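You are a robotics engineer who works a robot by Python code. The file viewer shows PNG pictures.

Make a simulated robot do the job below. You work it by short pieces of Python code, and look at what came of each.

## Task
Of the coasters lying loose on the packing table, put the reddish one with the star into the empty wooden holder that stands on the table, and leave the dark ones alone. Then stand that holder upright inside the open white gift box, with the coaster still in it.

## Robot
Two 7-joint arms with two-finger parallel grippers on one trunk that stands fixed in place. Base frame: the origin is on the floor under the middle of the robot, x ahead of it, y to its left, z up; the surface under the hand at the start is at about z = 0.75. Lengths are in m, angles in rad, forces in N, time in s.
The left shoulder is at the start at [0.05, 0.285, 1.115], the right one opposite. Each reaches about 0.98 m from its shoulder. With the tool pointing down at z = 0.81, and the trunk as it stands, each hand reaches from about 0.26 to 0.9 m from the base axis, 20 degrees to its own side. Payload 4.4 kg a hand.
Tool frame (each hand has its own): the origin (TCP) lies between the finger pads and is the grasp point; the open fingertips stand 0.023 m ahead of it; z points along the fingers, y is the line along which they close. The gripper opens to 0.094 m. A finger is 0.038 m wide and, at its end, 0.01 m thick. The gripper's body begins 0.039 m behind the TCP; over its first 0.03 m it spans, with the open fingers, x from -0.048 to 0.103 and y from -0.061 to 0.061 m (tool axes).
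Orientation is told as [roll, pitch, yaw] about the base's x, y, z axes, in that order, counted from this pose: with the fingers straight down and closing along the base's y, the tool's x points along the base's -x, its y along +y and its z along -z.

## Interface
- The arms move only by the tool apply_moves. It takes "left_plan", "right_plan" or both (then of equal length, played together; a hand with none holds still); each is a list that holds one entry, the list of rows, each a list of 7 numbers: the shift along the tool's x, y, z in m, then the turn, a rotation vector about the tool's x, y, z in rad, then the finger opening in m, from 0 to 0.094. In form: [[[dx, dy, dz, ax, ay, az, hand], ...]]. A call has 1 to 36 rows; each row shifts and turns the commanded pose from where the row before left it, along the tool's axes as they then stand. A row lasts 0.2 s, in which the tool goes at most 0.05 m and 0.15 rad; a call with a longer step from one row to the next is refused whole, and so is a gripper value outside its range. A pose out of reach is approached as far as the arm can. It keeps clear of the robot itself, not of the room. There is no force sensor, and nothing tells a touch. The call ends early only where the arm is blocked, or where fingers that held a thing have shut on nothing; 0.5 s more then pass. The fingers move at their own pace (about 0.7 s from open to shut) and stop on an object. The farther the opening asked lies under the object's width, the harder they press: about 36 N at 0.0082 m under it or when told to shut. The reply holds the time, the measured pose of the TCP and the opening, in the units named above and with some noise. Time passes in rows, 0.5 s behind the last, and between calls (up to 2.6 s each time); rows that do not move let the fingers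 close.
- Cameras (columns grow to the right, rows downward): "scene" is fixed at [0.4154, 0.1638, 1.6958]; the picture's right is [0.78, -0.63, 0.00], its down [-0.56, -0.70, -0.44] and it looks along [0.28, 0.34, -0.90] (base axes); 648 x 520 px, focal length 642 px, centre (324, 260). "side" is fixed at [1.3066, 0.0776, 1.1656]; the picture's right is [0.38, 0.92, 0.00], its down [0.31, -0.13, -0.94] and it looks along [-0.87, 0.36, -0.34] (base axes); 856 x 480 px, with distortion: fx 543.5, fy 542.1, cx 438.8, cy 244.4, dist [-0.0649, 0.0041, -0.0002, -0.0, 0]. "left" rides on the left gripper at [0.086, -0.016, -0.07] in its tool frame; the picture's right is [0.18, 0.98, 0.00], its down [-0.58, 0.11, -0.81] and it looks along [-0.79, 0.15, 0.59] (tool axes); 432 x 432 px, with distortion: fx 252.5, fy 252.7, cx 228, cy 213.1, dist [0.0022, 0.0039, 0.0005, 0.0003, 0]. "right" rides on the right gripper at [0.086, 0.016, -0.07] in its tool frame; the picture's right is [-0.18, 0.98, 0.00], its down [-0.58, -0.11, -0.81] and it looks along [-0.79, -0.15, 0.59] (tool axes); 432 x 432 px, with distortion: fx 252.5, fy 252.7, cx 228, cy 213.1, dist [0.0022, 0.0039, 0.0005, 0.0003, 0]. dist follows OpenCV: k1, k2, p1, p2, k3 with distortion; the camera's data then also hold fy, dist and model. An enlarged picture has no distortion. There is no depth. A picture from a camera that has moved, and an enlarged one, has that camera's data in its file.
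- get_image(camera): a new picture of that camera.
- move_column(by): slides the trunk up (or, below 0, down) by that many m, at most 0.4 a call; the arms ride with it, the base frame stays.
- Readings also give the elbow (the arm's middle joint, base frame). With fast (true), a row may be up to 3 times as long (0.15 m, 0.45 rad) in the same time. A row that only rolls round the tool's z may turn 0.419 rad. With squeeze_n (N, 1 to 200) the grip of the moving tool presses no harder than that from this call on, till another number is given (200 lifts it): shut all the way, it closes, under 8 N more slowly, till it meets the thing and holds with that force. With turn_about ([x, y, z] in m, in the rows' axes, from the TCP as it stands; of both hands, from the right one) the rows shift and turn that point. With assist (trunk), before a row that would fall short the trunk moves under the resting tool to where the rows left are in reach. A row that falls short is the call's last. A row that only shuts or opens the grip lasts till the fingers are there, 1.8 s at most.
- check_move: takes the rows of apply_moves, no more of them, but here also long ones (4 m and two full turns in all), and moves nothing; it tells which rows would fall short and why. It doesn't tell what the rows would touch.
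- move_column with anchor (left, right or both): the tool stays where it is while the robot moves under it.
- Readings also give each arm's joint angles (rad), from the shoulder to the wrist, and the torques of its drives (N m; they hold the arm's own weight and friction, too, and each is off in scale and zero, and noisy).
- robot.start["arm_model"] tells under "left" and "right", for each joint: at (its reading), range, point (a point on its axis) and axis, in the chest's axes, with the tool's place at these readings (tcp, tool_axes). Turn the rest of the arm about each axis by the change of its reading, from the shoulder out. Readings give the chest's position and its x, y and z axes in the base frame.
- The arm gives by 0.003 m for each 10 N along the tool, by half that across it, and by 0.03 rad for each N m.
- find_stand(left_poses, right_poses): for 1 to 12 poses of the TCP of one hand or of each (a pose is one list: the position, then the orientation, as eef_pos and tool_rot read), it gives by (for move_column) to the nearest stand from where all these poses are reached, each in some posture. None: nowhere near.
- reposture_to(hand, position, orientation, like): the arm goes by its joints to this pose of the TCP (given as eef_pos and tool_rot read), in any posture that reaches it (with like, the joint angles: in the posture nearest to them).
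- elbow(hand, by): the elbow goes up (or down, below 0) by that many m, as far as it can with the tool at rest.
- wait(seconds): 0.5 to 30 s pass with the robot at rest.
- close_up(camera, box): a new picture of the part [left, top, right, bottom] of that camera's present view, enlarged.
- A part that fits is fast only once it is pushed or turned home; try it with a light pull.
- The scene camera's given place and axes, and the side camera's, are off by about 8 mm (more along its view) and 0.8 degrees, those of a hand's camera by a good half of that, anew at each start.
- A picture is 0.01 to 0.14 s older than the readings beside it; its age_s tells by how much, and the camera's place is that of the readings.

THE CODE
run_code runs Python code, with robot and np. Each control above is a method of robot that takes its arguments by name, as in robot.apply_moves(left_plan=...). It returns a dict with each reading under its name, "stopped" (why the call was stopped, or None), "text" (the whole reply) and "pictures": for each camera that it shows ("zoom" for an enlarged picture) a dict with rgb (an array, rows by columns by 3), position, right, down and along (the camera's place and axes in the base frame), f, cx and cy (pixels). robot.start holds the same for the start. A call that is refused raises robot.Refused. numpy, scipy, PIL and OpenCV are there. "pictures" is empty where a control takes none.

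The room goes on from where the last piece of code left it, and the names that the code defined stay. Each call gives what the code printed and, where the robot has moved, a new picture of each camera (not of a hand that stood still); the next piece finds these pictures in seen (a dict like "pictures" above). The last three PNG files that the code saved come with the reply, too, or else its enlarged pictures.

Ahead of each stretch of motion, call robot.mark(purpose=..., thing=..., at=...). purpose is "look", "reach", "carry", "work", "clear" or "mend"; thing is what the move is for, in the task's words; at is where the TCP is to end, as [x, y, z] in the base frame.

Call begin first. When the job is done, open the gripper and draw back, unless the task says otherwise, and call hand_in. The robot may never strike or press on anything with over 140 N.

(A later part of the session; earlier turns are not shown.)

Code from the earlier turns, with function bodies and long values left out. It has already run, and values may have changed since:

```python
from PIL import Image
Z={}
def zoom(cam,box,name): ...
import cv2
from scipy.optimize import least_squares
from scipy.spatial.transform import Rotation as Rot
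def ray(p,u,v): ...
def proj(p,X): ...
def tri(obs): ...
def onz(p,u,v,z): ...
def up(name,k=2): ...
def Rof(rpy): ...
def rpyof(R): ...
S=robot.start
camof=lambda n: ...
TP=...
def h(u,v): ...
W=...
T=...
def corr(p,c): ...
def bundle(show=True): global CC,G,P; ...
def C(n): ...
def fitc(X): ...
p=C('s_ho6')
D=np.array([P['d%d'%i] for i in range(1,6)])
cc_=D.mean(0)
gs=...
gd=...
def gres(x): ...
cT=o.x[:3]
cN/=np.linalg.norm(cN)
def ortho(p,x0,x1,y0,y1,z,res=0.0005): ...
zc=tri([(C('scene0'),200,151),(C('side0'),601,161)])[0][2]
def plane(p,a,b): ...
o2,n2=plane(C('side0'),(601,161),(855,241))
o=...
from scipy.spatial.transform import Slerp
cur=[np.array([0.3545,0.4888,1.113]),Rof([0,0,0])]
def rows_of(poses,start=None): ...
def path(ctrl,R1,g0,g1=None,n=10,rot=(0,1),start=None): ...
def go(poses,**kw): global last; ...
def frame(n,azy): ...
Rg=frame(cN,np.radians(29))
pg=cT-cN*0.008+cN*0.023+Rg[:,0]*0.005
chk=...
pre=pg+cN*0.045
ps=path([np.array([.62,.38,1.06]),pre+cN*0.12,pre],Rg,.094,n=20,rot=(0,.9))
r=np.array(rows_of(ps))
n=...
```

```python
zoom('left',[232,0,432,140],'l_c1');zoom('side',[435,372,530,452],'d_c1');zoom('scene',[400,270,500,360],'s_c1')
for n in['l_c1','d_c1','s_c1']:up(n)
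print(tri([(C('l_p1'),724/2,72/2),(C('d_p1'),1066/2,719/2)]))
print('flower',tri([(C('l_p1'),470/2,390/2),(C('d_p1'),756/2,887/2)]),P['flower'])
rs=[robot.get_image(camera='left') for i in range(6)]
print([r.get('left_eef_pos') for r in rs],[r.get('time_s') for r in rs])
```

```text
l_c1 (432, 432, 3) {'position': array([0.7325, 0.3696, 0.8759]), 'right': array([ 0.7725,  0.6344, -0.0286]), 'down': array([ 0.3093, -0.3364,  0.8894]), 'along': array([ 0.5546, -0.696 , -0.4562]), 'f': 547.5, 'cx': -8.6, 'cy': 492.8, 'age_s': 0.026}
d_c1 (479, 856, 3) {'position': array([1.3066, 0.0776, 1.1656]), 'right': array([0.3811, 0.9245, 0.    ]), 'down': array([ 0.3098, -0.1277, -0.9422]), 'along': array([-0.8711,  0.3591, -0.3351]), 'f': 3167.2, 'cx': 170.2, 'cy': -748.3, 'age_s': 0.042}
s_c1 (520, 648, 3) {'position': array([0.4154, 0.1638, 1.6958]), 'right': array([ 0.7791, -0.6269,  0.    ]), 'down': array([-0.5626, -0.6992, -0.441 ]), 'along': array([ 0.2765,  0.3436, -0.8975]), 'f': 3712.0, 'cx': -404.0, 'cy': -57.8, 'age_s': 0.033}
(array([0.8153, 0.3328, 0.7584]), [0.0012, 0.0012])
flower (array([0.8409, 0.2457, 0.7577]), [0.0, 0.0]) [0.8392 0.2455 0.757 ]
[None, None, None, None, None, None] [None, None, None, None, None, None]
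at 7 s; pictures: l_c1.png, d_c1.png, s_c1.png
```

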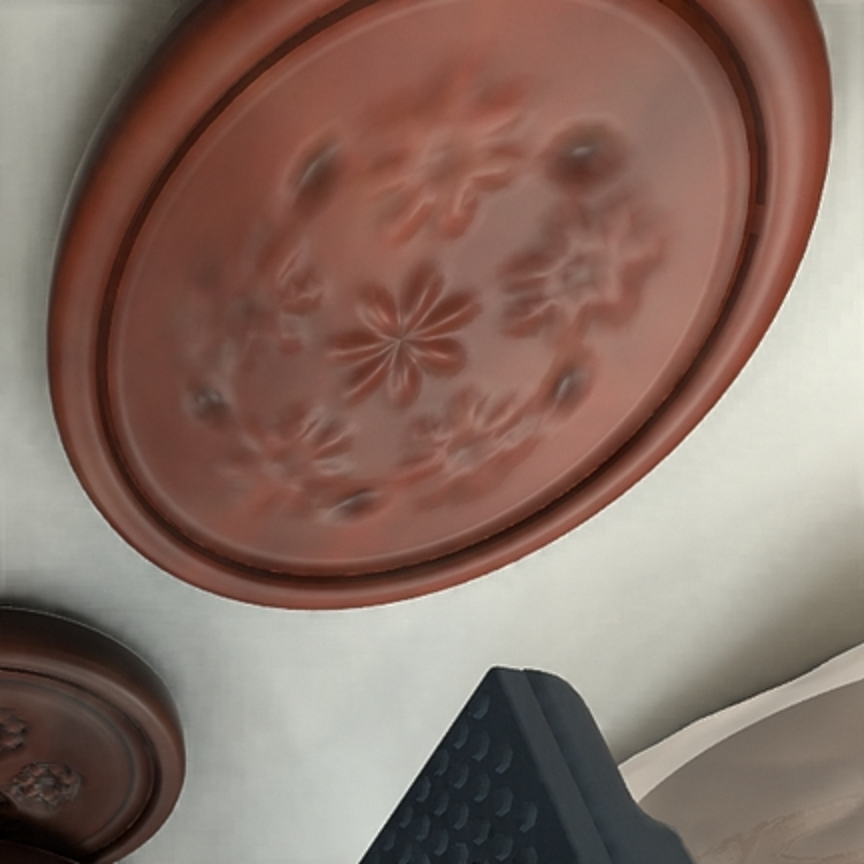

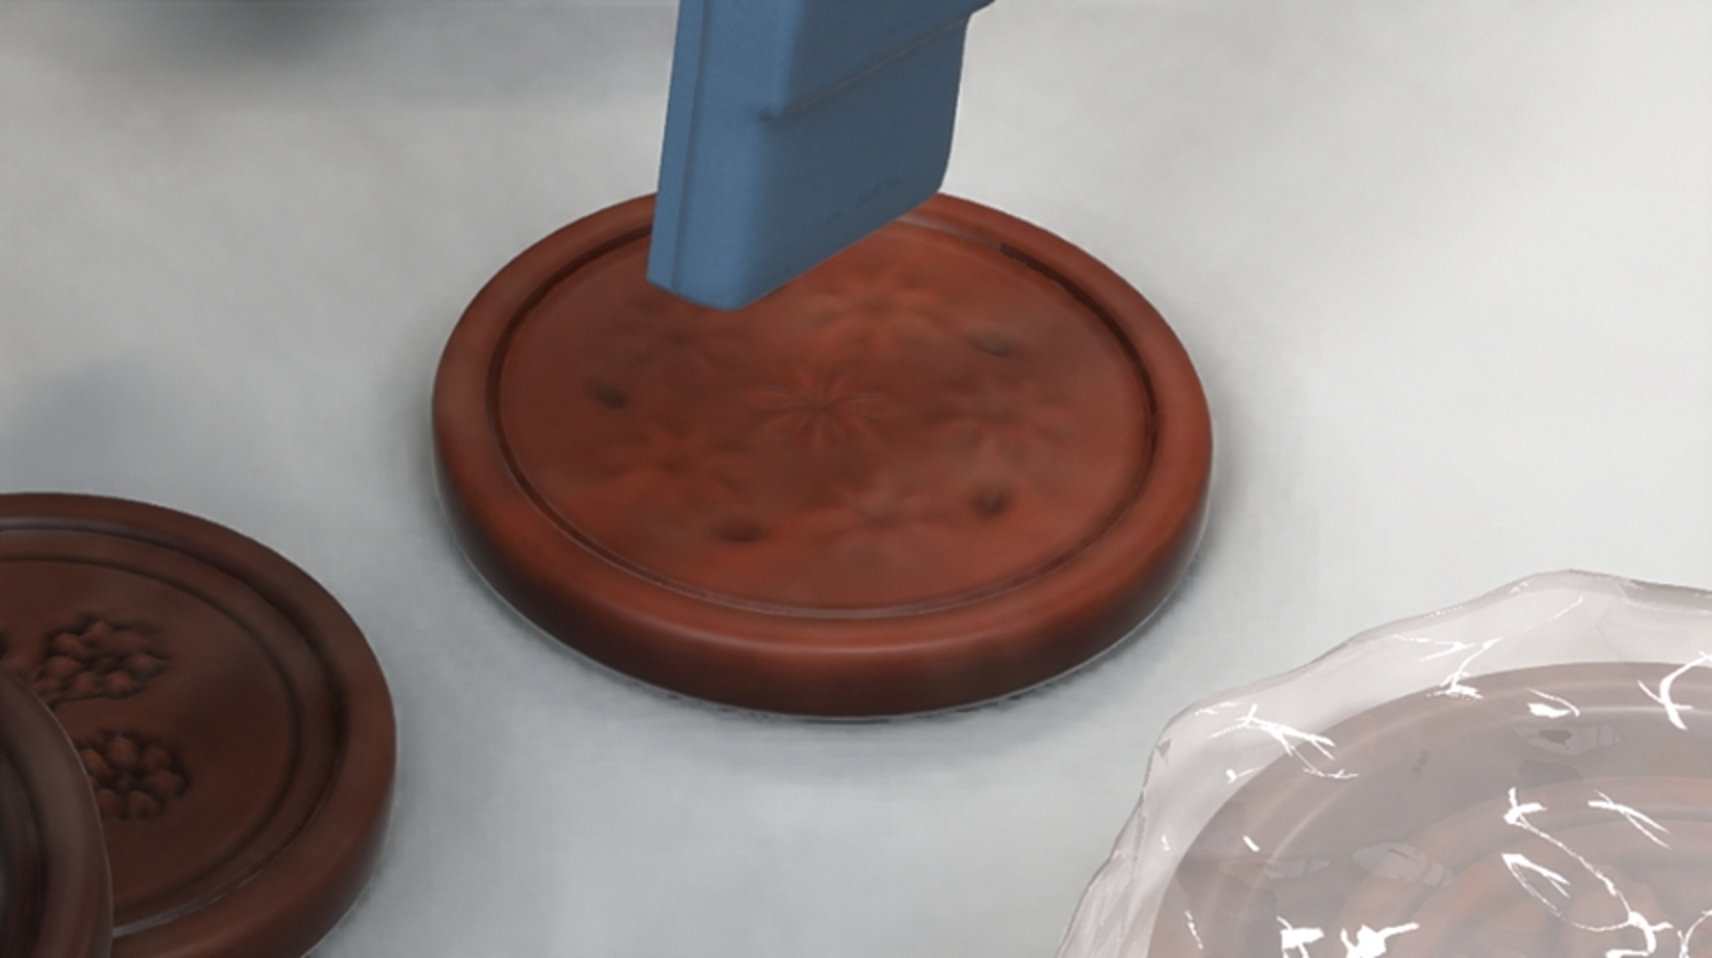

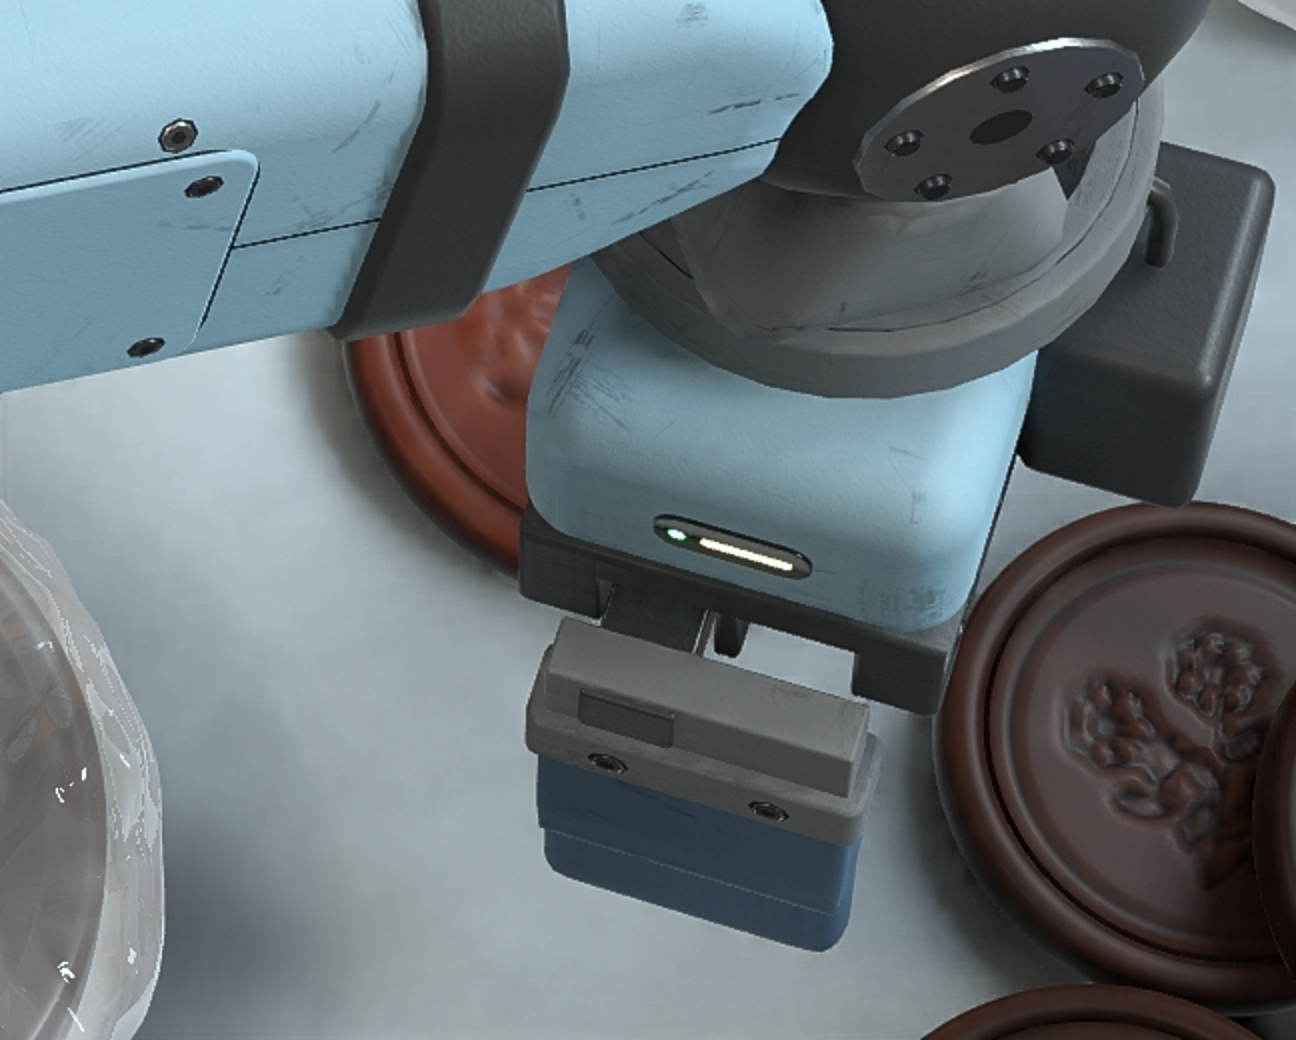

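```python
AM=S['arm_model']['left']
def fk(q,chest=(0,0,1.115)):
    p=np.array(AM['tcp']);R=np.array(AM['tool_axes']).T
    for i in range(6,-1,-1):
        Ri=Rot.from_rotvec(np.array(AM['axis'][i])*(q[i]-AM['at'][i])).as_matrix();c=np.array(AM['point'][i]);p=c+Ri@(p-c);R=Ri@R
    return p+chest,R
def est(r,zn):
    R=Rof(r['left_tool_rot']);a=np.array(r['left_eef_pos']);b=Z[zn]['position']-R@[.086,-.016,-.07];c=fk(r['left_joint angles'])[0]
    print('reading',a,'cam',b,'fk',c,'cmd',cur[0]);return (a+b+c)/3,R
TP['L0']=est(S,'left0');TP['L1']=est(last,'l_p1')
TAG={n:'L0' for n in Z if camof(n)=='left'};TAG.update({'l_p1':'L1','l_c1':'L1'});TAG.pop('left1',None);Z.pop('left1',None)
for n,t in TAG.items():
    Z[n]=dict(Z[n]);Z[n]['position']=TP[t][0]+TP[t][1]@[.086,-.016,-.07]
W['star2']=[('l_c1',*h(401,338)),('d_c1',*h(820,408))]
W['e1']=[('l_c1',*h(207,400)),('d_c1',*h(608,391))];W['e2']=[('l_c1',*h(349,502)),('d_c1',*h(740,527))];W['e3']=[('l_c1',*h(567,383)),('d_c1',*h(988,499))];W['e4']=[('l_c1',*h(583,152)),('d_c1',*h(993,343))]
W['e5']=[('l_c1',*h(316,168)),('s_c1',*h(498,388))]
W['flower']+=[('l_p1',*h(470,388)),('d_c1',*h(127,773)),('s_c1',*h(1215,675))]
for a,u,v in[(('tip',-1,-1),657,509),(('tip',1,-1),757,467),(('tip',-1,1),987,663),(('scr',-1,-2),686,238),(('scr',-1,1),903,322),(('scr',-1,2),971,348)]:T.append(('d_p1','L1',a,u/2,v/2))
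bundle()
gl=[(102,360),(125,255),(200,135),(300,38),(400,-20),(700,40),(757,170),(735,290),(650,410),(520,515),(400,570),(300,582),(200,555),(125,470)];gl.pop(4)
gd2=[(492,400),(520,305),(600,245),(1010,250),(1110,320),(1155,420),(1110,525),(1000,585),(840,611),(680,590),(550,520)]
zt=P['star2'][2]+.001
print(fitc([onz(C('l_c1'),u/2,v/2,zt) for u,v in gl]),fitc([onz(C('d_c1'),u/2,v/2,zt) for u,v in gd2]))
for uv in[(830,650),(830,716)]:
    o,d=ray(C('d_c1'),uv[0]/2,uv[1]/2)
    for rr in(.039,.0404):
        t=(np.linalg.norm(P['star2'][:2]-o[:2])-rr)/np.linalg.norm(d[:2]);print(uv,rr,o+t*d)
```

```text
reading [0.355  0.4893 1.1134] cam [0.3548 0.4877 1.1111] fk [0.3536 0.4895 1.1117] cmd [0.7943 0.2925 0.8236]
reading [0.7924 0.2923 0.8213] cam [0.7931 0.2932 0.8208] fk [0.7928 0.2935 0.8218] cmd [0.7943 0.2925 0.8236]
cost 23.299491570546163 {'scene': array([-0.0035, -0.0038, -0.0173, -0.0122,  0.0084,  0.011 ]), 'side': array([ 0.0019,  0.0012, -0.0004, -0.0012, -0.0063,  0.0004]), 'left': array([-0.0044,  0.0049,  0.0017, -0.0019, -0.0007,  0.004 ]), 'right': array([ 0.0003, -0.0044, -0.0001,  0.0001,  0.0059, -0.0025])} [ 0.0183  0.0476  0.0226  0.0261  0.0215  0.0392 -0.0483] {'L0': array([ 0.0003, -0.0004, -0.0004,  0.    , -0.0005, -0.0003]), 'R0': array([ 0.0003,  0.0006, -0.0001,  0.0004, -0.0002,  0.    ]), 'L1': array([-0.0001,  0.0003,  0.0003, -0.    ,  0.0001,  0.0001])}
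A [0.5346 0.6335 0.8599] [0.0011 0.001  0.001 ]
B [0.6582 0.5848 0.86  ] [0.0011 0.0009 0.001 ]
C [0.6072 0.4565 0.8599] [0.0009 0.0008 0.001 ]
D [0.4838 0.5053 0.8598] [0.0009 0.0008 0.001 ]
Cb [0.607  0.4564 0.7509] [0.0009 0.0008 0.0011]
Db [0.4838 0.5056 0.7512] [0.0009 0.0008 0.0012]
n1 [0.7887 0.6167 0.8135] [0.0012 0.001  0.0011]
n2 [0.7576 0.6169 0.8136] [0.0012 0.001  0.0011]
n3 [0.7565 0.5205 0.8135] [0.0011 0.0009 0.0011]
n4 [0.787  0.5202 0.8135] [0.0011 0.0009 0.0011]
star [0.8005 0.2799 0.7639] [0.0009 0.0007 0.0011]
d1 [0.8012 0.3022 0.7605] [0.0009 0.0007 0.0011]
d2 [0.8214 0.2864 0.7645] [0.001  0.0007 0.0011]
d3 [0.8121 0.2622 0.7672] [0.0009 0.0007 0.0011]
d4 [0.7865 0.2634 0.7648] [0.0009 0.0007 0.0011]
d5 [0.7802 0.288  0.7609] [0.0009 0.0007 0.0011]
flower [0.8388 0.2458 0.7567] [0.0009 0.0007 0.001 ]
dk [0.8493 0.1994 0.7654] [0.0016 0.0008 0.0025]
k1 [0.5156 0.8022 0.7532] [0.0015 0.0015 0.0015]
k2 [0.5255 0.733  0.7532] [0.0013 0.0013 0.0014]
k3 [0.5788 0.7285 0.7532] [0.0014 0.0013 0.0015]
g1 [0.595  0.1935 0.7583] [0.0008 0.0007 0.0015]
g2 [0.5933 0.1879 0.7544] [0.0008 0.0007 0.0015]
g3 [0.6822 0.2058 0.7602] [0.0012 0.0007 0.0022]
g4 [0.6949 0.1067 0.7676] [0.0013 0.0008 0.0024]
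star2 [0.8142 0.332  0.7573] [0.0009 0.0007 0.001 ]
e1 [0.8033 0.3129 0.7573] [0.0009 0.0007 0.001 ]
e2 [0.8286 0.3157 0.7574] [0.001  0.0007 0.001 ]
e3 [0.8338 0.3414 0.7571] [0.001  0.0007 0.001 ]
e4 [0.8112 0.3538 0.7573] [0.0009 0.0007 0.001 ]
e5 [0.7911 0.337  0.7602] [0.0012 0.0007 0.0019]
(array([0.8142, 0.3316]), np.float64(0.0335), np.float64(0.0013)) (array([0.8138, 0.3319]), np.float64(0.0344), np.float64(0.0005))
(830, 650) 0.039 [0.8496 0.3156 0.7578]
(830, 650) 0.0404 [0.8508 0.315  0.7589]
(830, 716) 0.039 [0.8497 0.3158 0.75  ]
(830, 716) 0.0404 [0.8509 0.3151 0.7511]
at 7 s; pictures: none, as the robot has not moved
```

```python
cur[0]=np.array([0.7928,0.2933,0.8216])
Rg=Rof([0,0,np.radians(-36)]);pg=np.array([0.814,0.332,0.7755])
robot.mark(purpose='reach',thing='reddish coaster with the star',at=[float(v) for v in pg])
go(path([pg+[0,0,.045],pg+[0,0,.018]],Rg,.094,n=7,rot=(0,.95)))
zoom('left',[80,0,400,260],'l_p2');zoom('side',[410,340,550,450],'d_p2')
def overlay(name,pts,k=2,col=(0,255,0)):
    im=cv2.resize(Z[name]['rgb'],None,fx=k,fy=k,interpolation=cv2.INTER_CUBIC)
    for u,v in proj(C(name),pts)*k:cv2.circle(im,(int(round(u)),int(round(v))),2,col,-1)
    Image.fromarray(im).save(name+'.png')
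def circ(c,r,z,n=48):
    a=np.linspace(0,2*np.pi,n,endpoint=False);return np.c_[c[0]+r*np.cos(a),c[1]+r*np.sin(a),np.full(n,z)]
def tips(p,R,g): return np.array([p+R@[i*.0185,j*(g/2+k),.0226] for i in(-1,1) for j in(-1,1) for k in(0,.01)])
pe,Re=est(last,'l_p2')
for n in['l_p2','d_p2']:overlay(n,np.r_[circ(pg,.034,.7583),[[.814,.332,.7573]],tips(pe,Re,.094)])
```

```text
stopped None t 8.7 pos [0.8145, 0.3313, 0.7926] want [0.814  0.332  0.7935] rot [-0.002, 0.003, -0.632] want [ 0.      0.     -0.6283] grip 0.0941 elbow [0.4339, 0.4305, 1.0194] 
 q [1.323, 0.4, -1.447, 0.703, 1.403, -1.419, -0.328] tau [34.01, 3.03, 6.55, 2.47, 0.03, 0.1, 0.03] [0.0003, -0.0005, 1.1147]
l_p2 (432, 432, 3) {'position': array([0.7366, 0.369 , 0.8622]), 'right': array([ 0.4318,  0.902 , -0.0035]), 'down': array([ 0.5389, -0.2548,  0.8029]), 'along': array([ 0.7233, -0.3486, -0.5961]), 'f': 341.6, 'cx': 199.9, 'cy': 307.4, 'age_s': 0.044}
d_p2 (479, 856, 3) {'position': array([1.3066, 0.0776, 1.1656]), 'right': array([0.3811, 0.9245, 0.    ]), 'down': array([ 0.3098, -0.1277, -0.9422]), 'along': array([-0.8711,  0.3591, -0.3351]), 'f': 2311.5, 'cx': 250.5, 'cy': -408.5, 'age_s': 0.027}
reading [0.8145 0.3313 0.7926] cam [0.8152 0.3311 0.7919] fk [0.815  0.3319 0.7928] cmd [0.814  0.332  0.7935]
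at 9 s; pictures: scene, left, side, l_p2.png, d_p2.png
```

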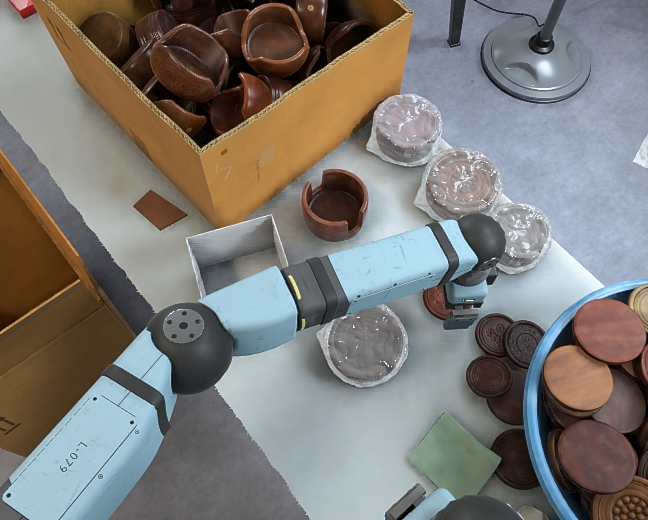

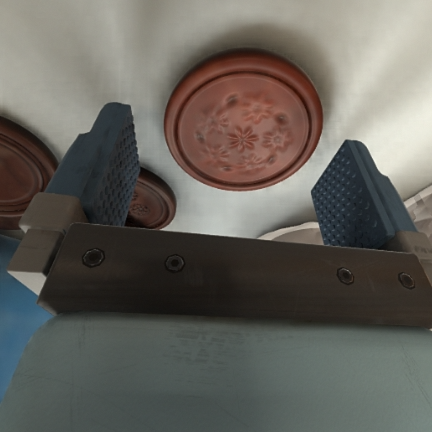

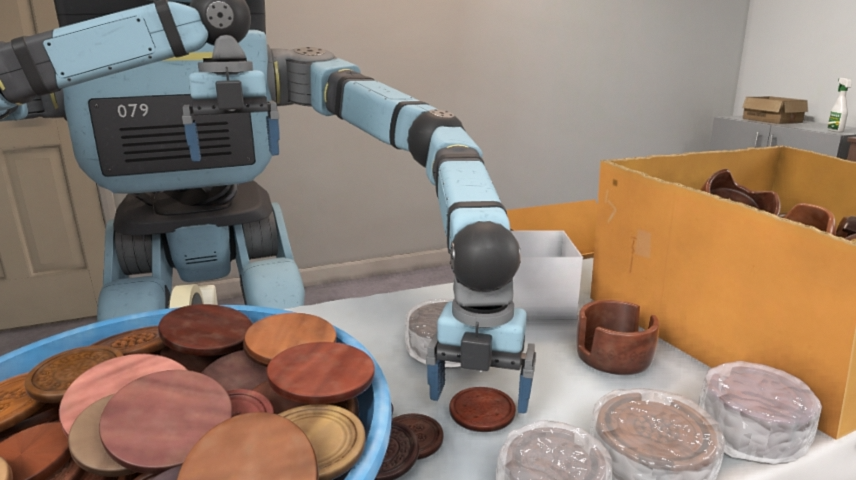

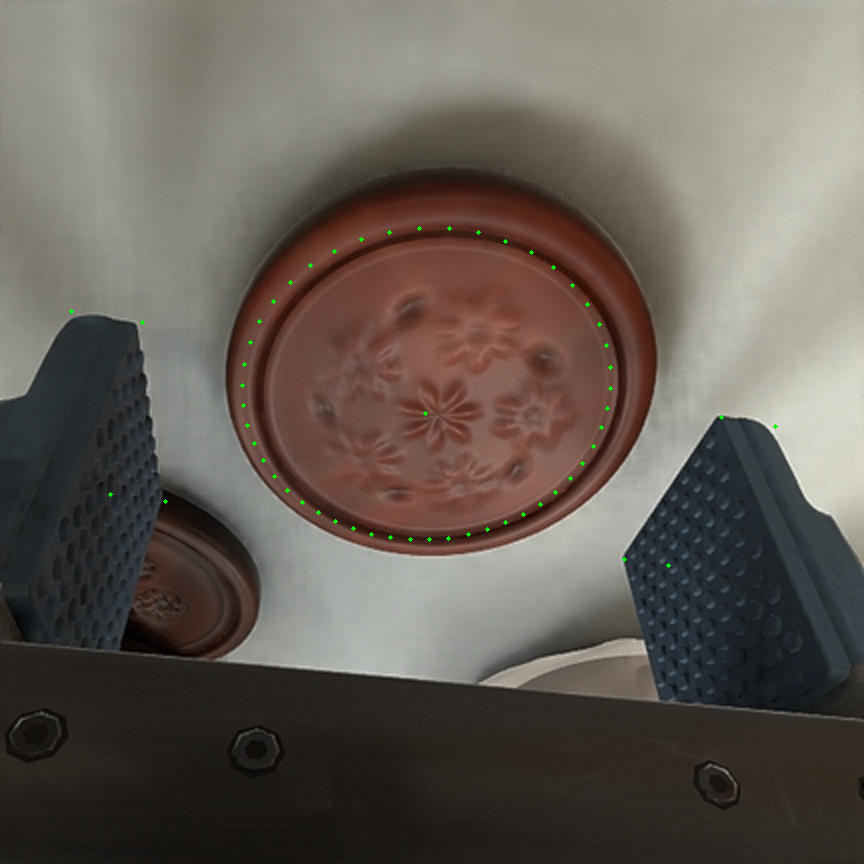

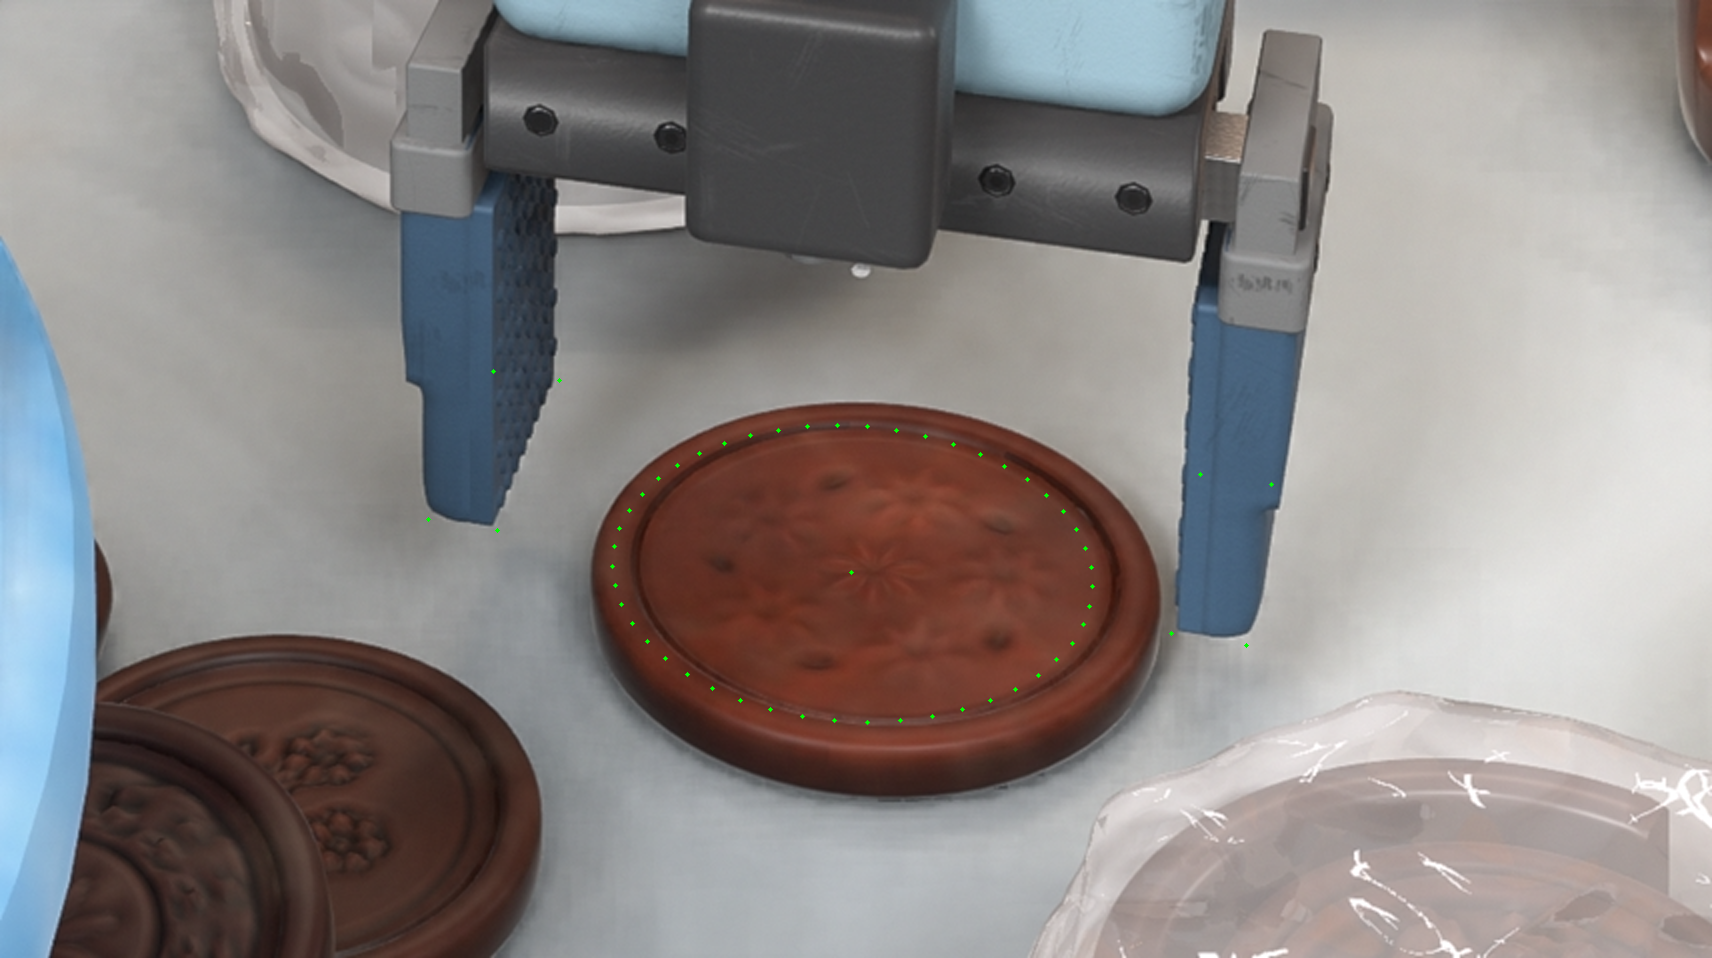

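```python
print(tri([(C('l_p2'),439/2,413/2),(C('d_p2'),876/2,571/2)]),onz(C('l_p2'),439/2,413/2,.7573),onz(C('d_p2'),876/2,571/2,.7573))
zoom('side',[410,340,550,450],'d_p3')
a=cv2.cvtColor(Z['d_p2']['rgb'],cv2.COLOR_RGB2GRAY)[195:410,290:585].astype(np.float32);b=cv2.cvtColor(Z['d_p3']['rgb'],cv2.COLOR_RGB2GRAY)[195:410,290:585].astype(np.float32)
print(cv2.phaseCorrelate(a,b),np.abs(a-b).mean())
```

```text
(array([0.8152, 0.3349, 0.7575]), [0.0004, 0.0004]) [0.8151 0.3344 0.7573] [0.8151 0.3354 0.7573]
d_p3 (479, 856, 3) {'position': array([1.3066, 0.0776, 1.1656]), 'right': array([0.3811, 0.9245, 0.    ]), 'down': array([ 0.3098, -0.1277, -0.9422]), 'along': array([-0.8711,  0.3591, -0.3351]), 'f': 2311.5, 'cx': 250.5, 'cy': -408.5, 'age_s': 0.027}
((-0.012644158129006655, -0.006614600238634694), 0.9994778546580562) 0.7681198
at 9 s; pictures: d_p3.png
```

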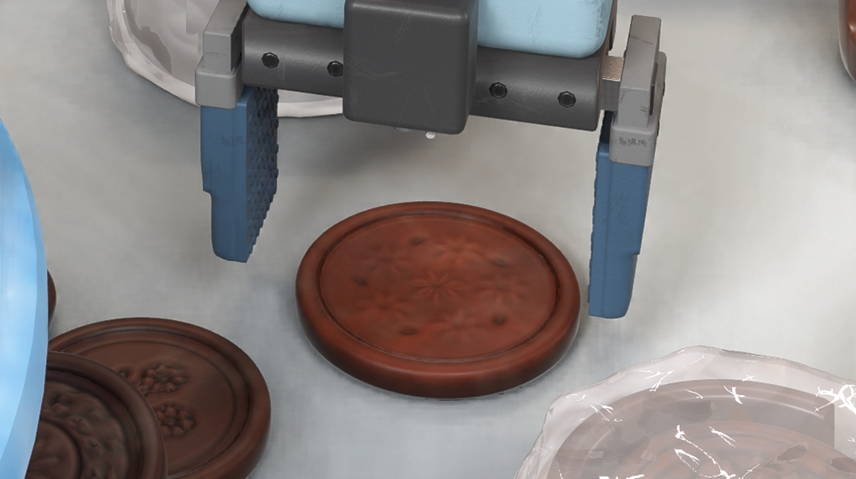

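```python
cur[0]=np.array([0.8148,0.3315,0.7926]);pg=np.array([0.8152,0.3347,0.7752])
robot.mark(purpose='reach',thing='reddish coaster with the star',at=[float(v) for v in pg])
ps=path([pg+[0,0,.014],pg],Rg,.094,n=4)
ps+=[(pg,Rg,.094),(pg,Rg,.068)]
go(ps,squeeze_n=20)
zoom('left',[80,40,400,300],'l_p4');zoom('side',[420,360,540,445],'d_p4');up('l_p4');up('d_p4')
pe,Re=est(last,'l_p4')
```

```text
stopped None t 10.8 pos [0.8144, 0.336, 0.7759] want [0.8152 0.3347 0.7752] rot [-0.002, 0.005, -0.632] want [ 0.      0.     -0.6283] grip 0.0796 elbow [0.4327, 0.4274, 1.0127] 
 q [1.302, 0.391, -1.442, 0.677, 1.396, -1.396, -0.347] tau [33.92, 2.86, 6.14, 2.25, 0.07, 0.05, 0.03] [0.0001, -0.0005, 1.1147]
l_p4 (432, 432, 3) {'position': array([0.7361, 0.3718, 0.846 ]), 'right': array([ 0.4312,  0.9022, -0.0009]), 'down': array([ 0.5369, -0.2558,  0.804 ]), 'along': array([ 0.7251, -0.3471, -0.5947]), 'f': 341.4, 'cx': 199.9, 'cy': 274.1, 'age_s': 0.038}
d_p4 (479, 856, 3) {'position': array([1.3066, 0.0776, 1.1656]), 'right': array([0.3811, 0.9245, 0.    ]), 'down': array([ 0.3098, -0.1277, -0.9422]), 'along': array([-0.8711,  0.3591, -0.3351]), 'f': 2986.2, 'cx': 198.9, 'cy': -638.7, 'age_s': 0.02}
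reading [0.8144 0.336  0.7759] cam [0.8146 0.334  0.7755] fk [0.8146 0.3348 0.7762] cmd [0.8152 0.3347 0.7752]
at 11 s; pictures: scene, left, side, l_p4.png, d_p4.png
```

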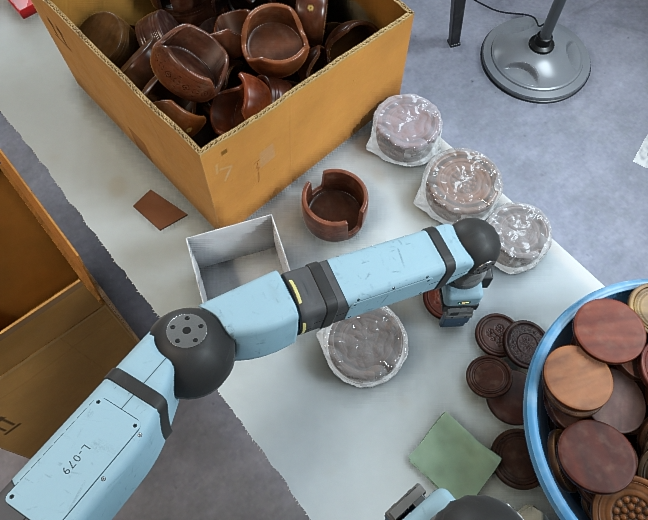

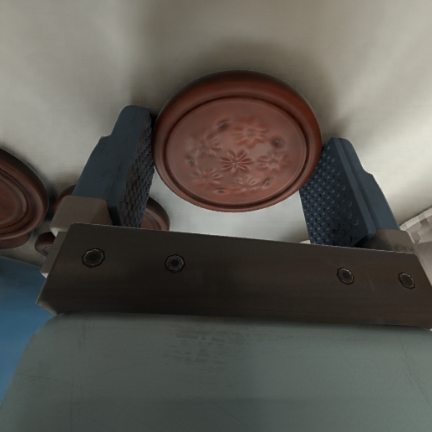

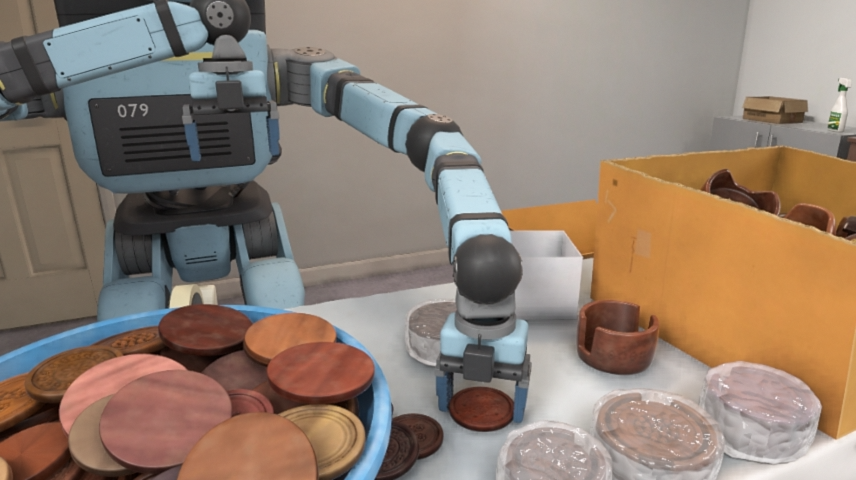

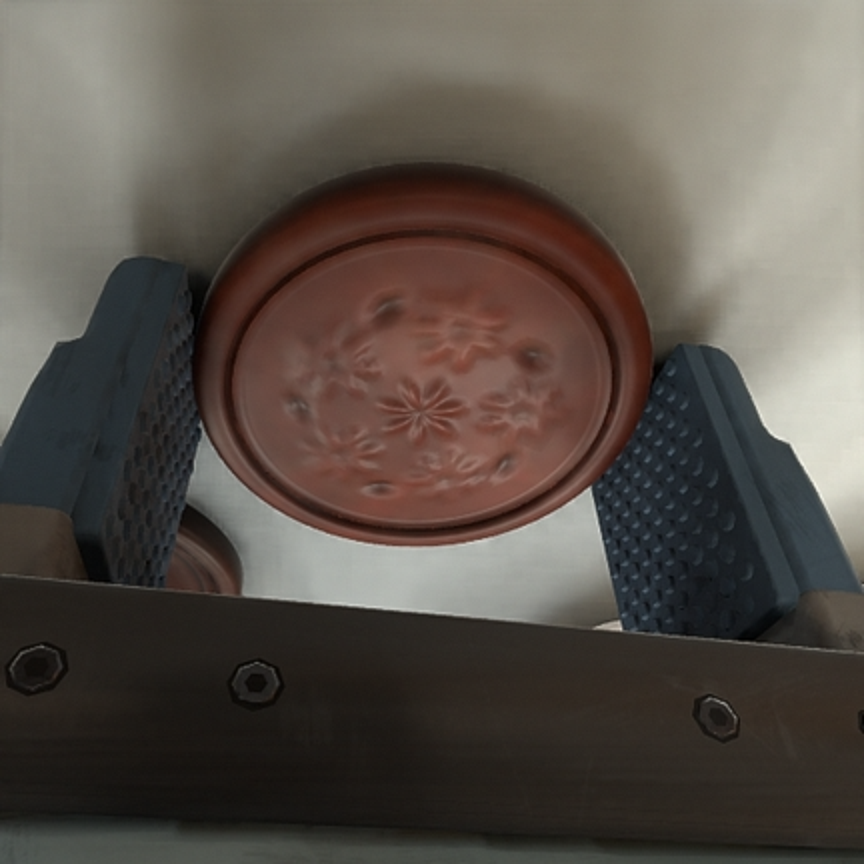

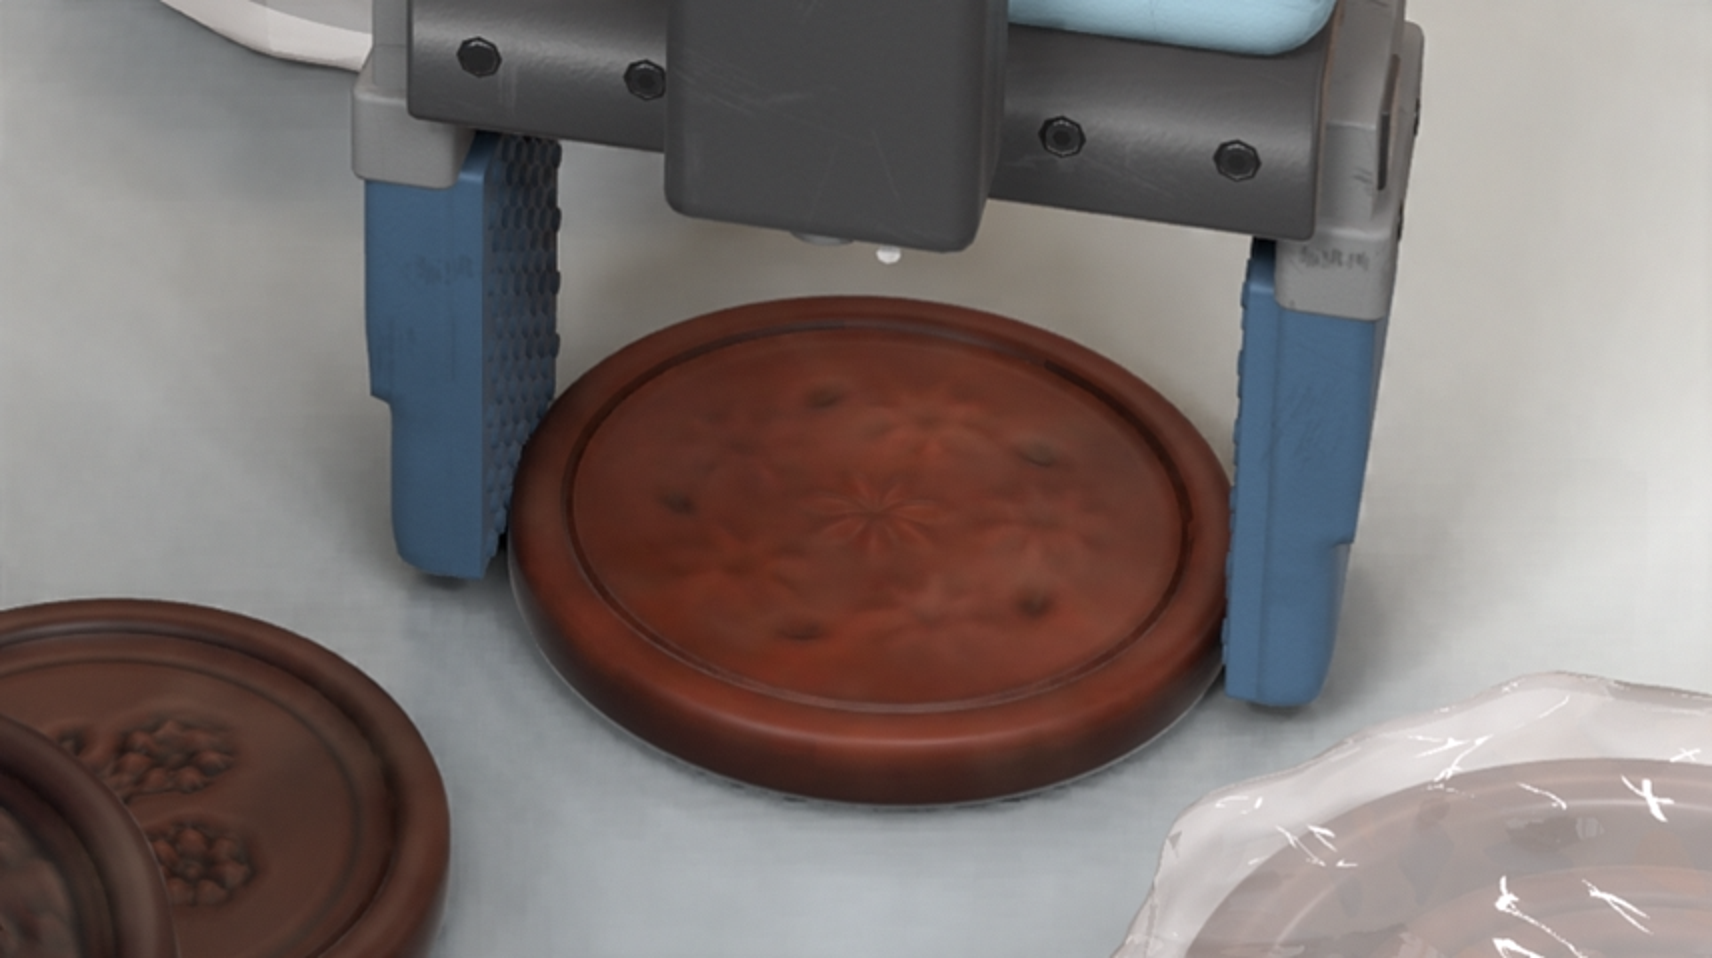

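```python
hc=np.array([0.7725,0.5686]);ph=np.r_[hc,0.850]
ps=path([pg+[0,0,.12],np.r_[.79,.44,.91],np.r_[hc,.90],ph],Rg,.068,n=15)
print(np.array([p[0] for p in ps]))
robot.mark(purpose='carry',thing='reddish coaster with the star',at=[0.7725,0.5686,0.838])
go(ps)
zoom('left',[80,0,400,260],'l_h1');zoom('side',[555,255,690,380],'d_h1');zoom('scene',[280,140,400,255],'s_h1')
pe,Re=est(last,'l_h1')
for n in['l_h1','d_h1','s_h1']:overlay(n,np.r_[circ(hc,.054,.812),tips(pe,Re,.08)])
```

```text
[[0.8152 0.3347 0.7787]
 [0.8151 0.3353 0.7892]
 [0.8145 0.3377 0.8059]
 [0.813  0.3445 0.8273]
 [0.8098 0.3588 0.8503]
 [0.805  0.3819 0.8701]
 [0.7992 0.4113 0.8838]
 [0.7931 0.4437 0.8912]
 [0.7873 0.4762 0.8932]
 [0.7821 0.5065 0.8908]
 [0.7779 0.5327 0.8846]
 [0.7748 0.5529 0.875 ]
 [0.773  0.5648 0.8632]
 [0.7725 0.5684 0.8535]
 [0.7725 0.5686 0.85  ]]
stopped None t 14.2 pos [0.7702, 0.5696, 0.8511] want [0.7725 0.5686 0.85  ] rot [-0.002, 0.005, -0.632] want [ 0.      0.     -0.6283] grip 0.0796 elbow [0.3737, 0.5453, 1.0533] 
 q [1.361, 0.714, -1.381, 0.714, 1.428, -1.489, -0.641] tau [30.78, 4.25, 6.47, 2.15, 0.07, 0.01, 0.05] [0.0001, -0.0004, 1.1151]
l_h1 (432, 432, 3) {'position': array([0.6932, 0.6067, 0.9214]), 'right': array([ 0.4328,  0.9015, -0.0005]), 'down': array([ 0.5364, -0.2571,  0.8039]), 'along': array([ 0.7246, -0.3482, -0.5948]), 'f': 341.6, 'cx': 199.9, 'cy': 307.4, 'age_s': 0.027}
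d_h1 (479, 856, 3) {'position': array([1.3066, 0.0776, 1.1656]), 'right': array([0.3811, 0.9245, 0.    ]), 'down': array([ 0.3098, -0.1277, -0.9422]), 'along': array([-0.8711,  0.3591, -0.3351]), 'f': 2036.4, 'cx': -269.9, 'cy': -40.1, 'age_s': 0.043}
s_h1 (520, 648, 3) {'position': array([0.4154, 0.1638, 1.6958]), 'right': array([ 0.7791, -0.6269,  0.    ]), 'down': array([-0.5626, -0.6992, -0.441 ]), 'along': array([ 0.2765,  0.3436, -0.8975]), 'f': 2905.0, 'cx': 251.7, 'cy': 542.6, 'age_s': 0.034}
reading [0.7702 0.5696 0.8511] cam [0.7717 0.5689 0.8509] fk [0.7713 0.5686 0.8508] cmd [0.7725 0.5686 0.85  ]
at 14 s; pictures: scene, left, side, l_h1.png, d_h1.png, s_h1.png
```

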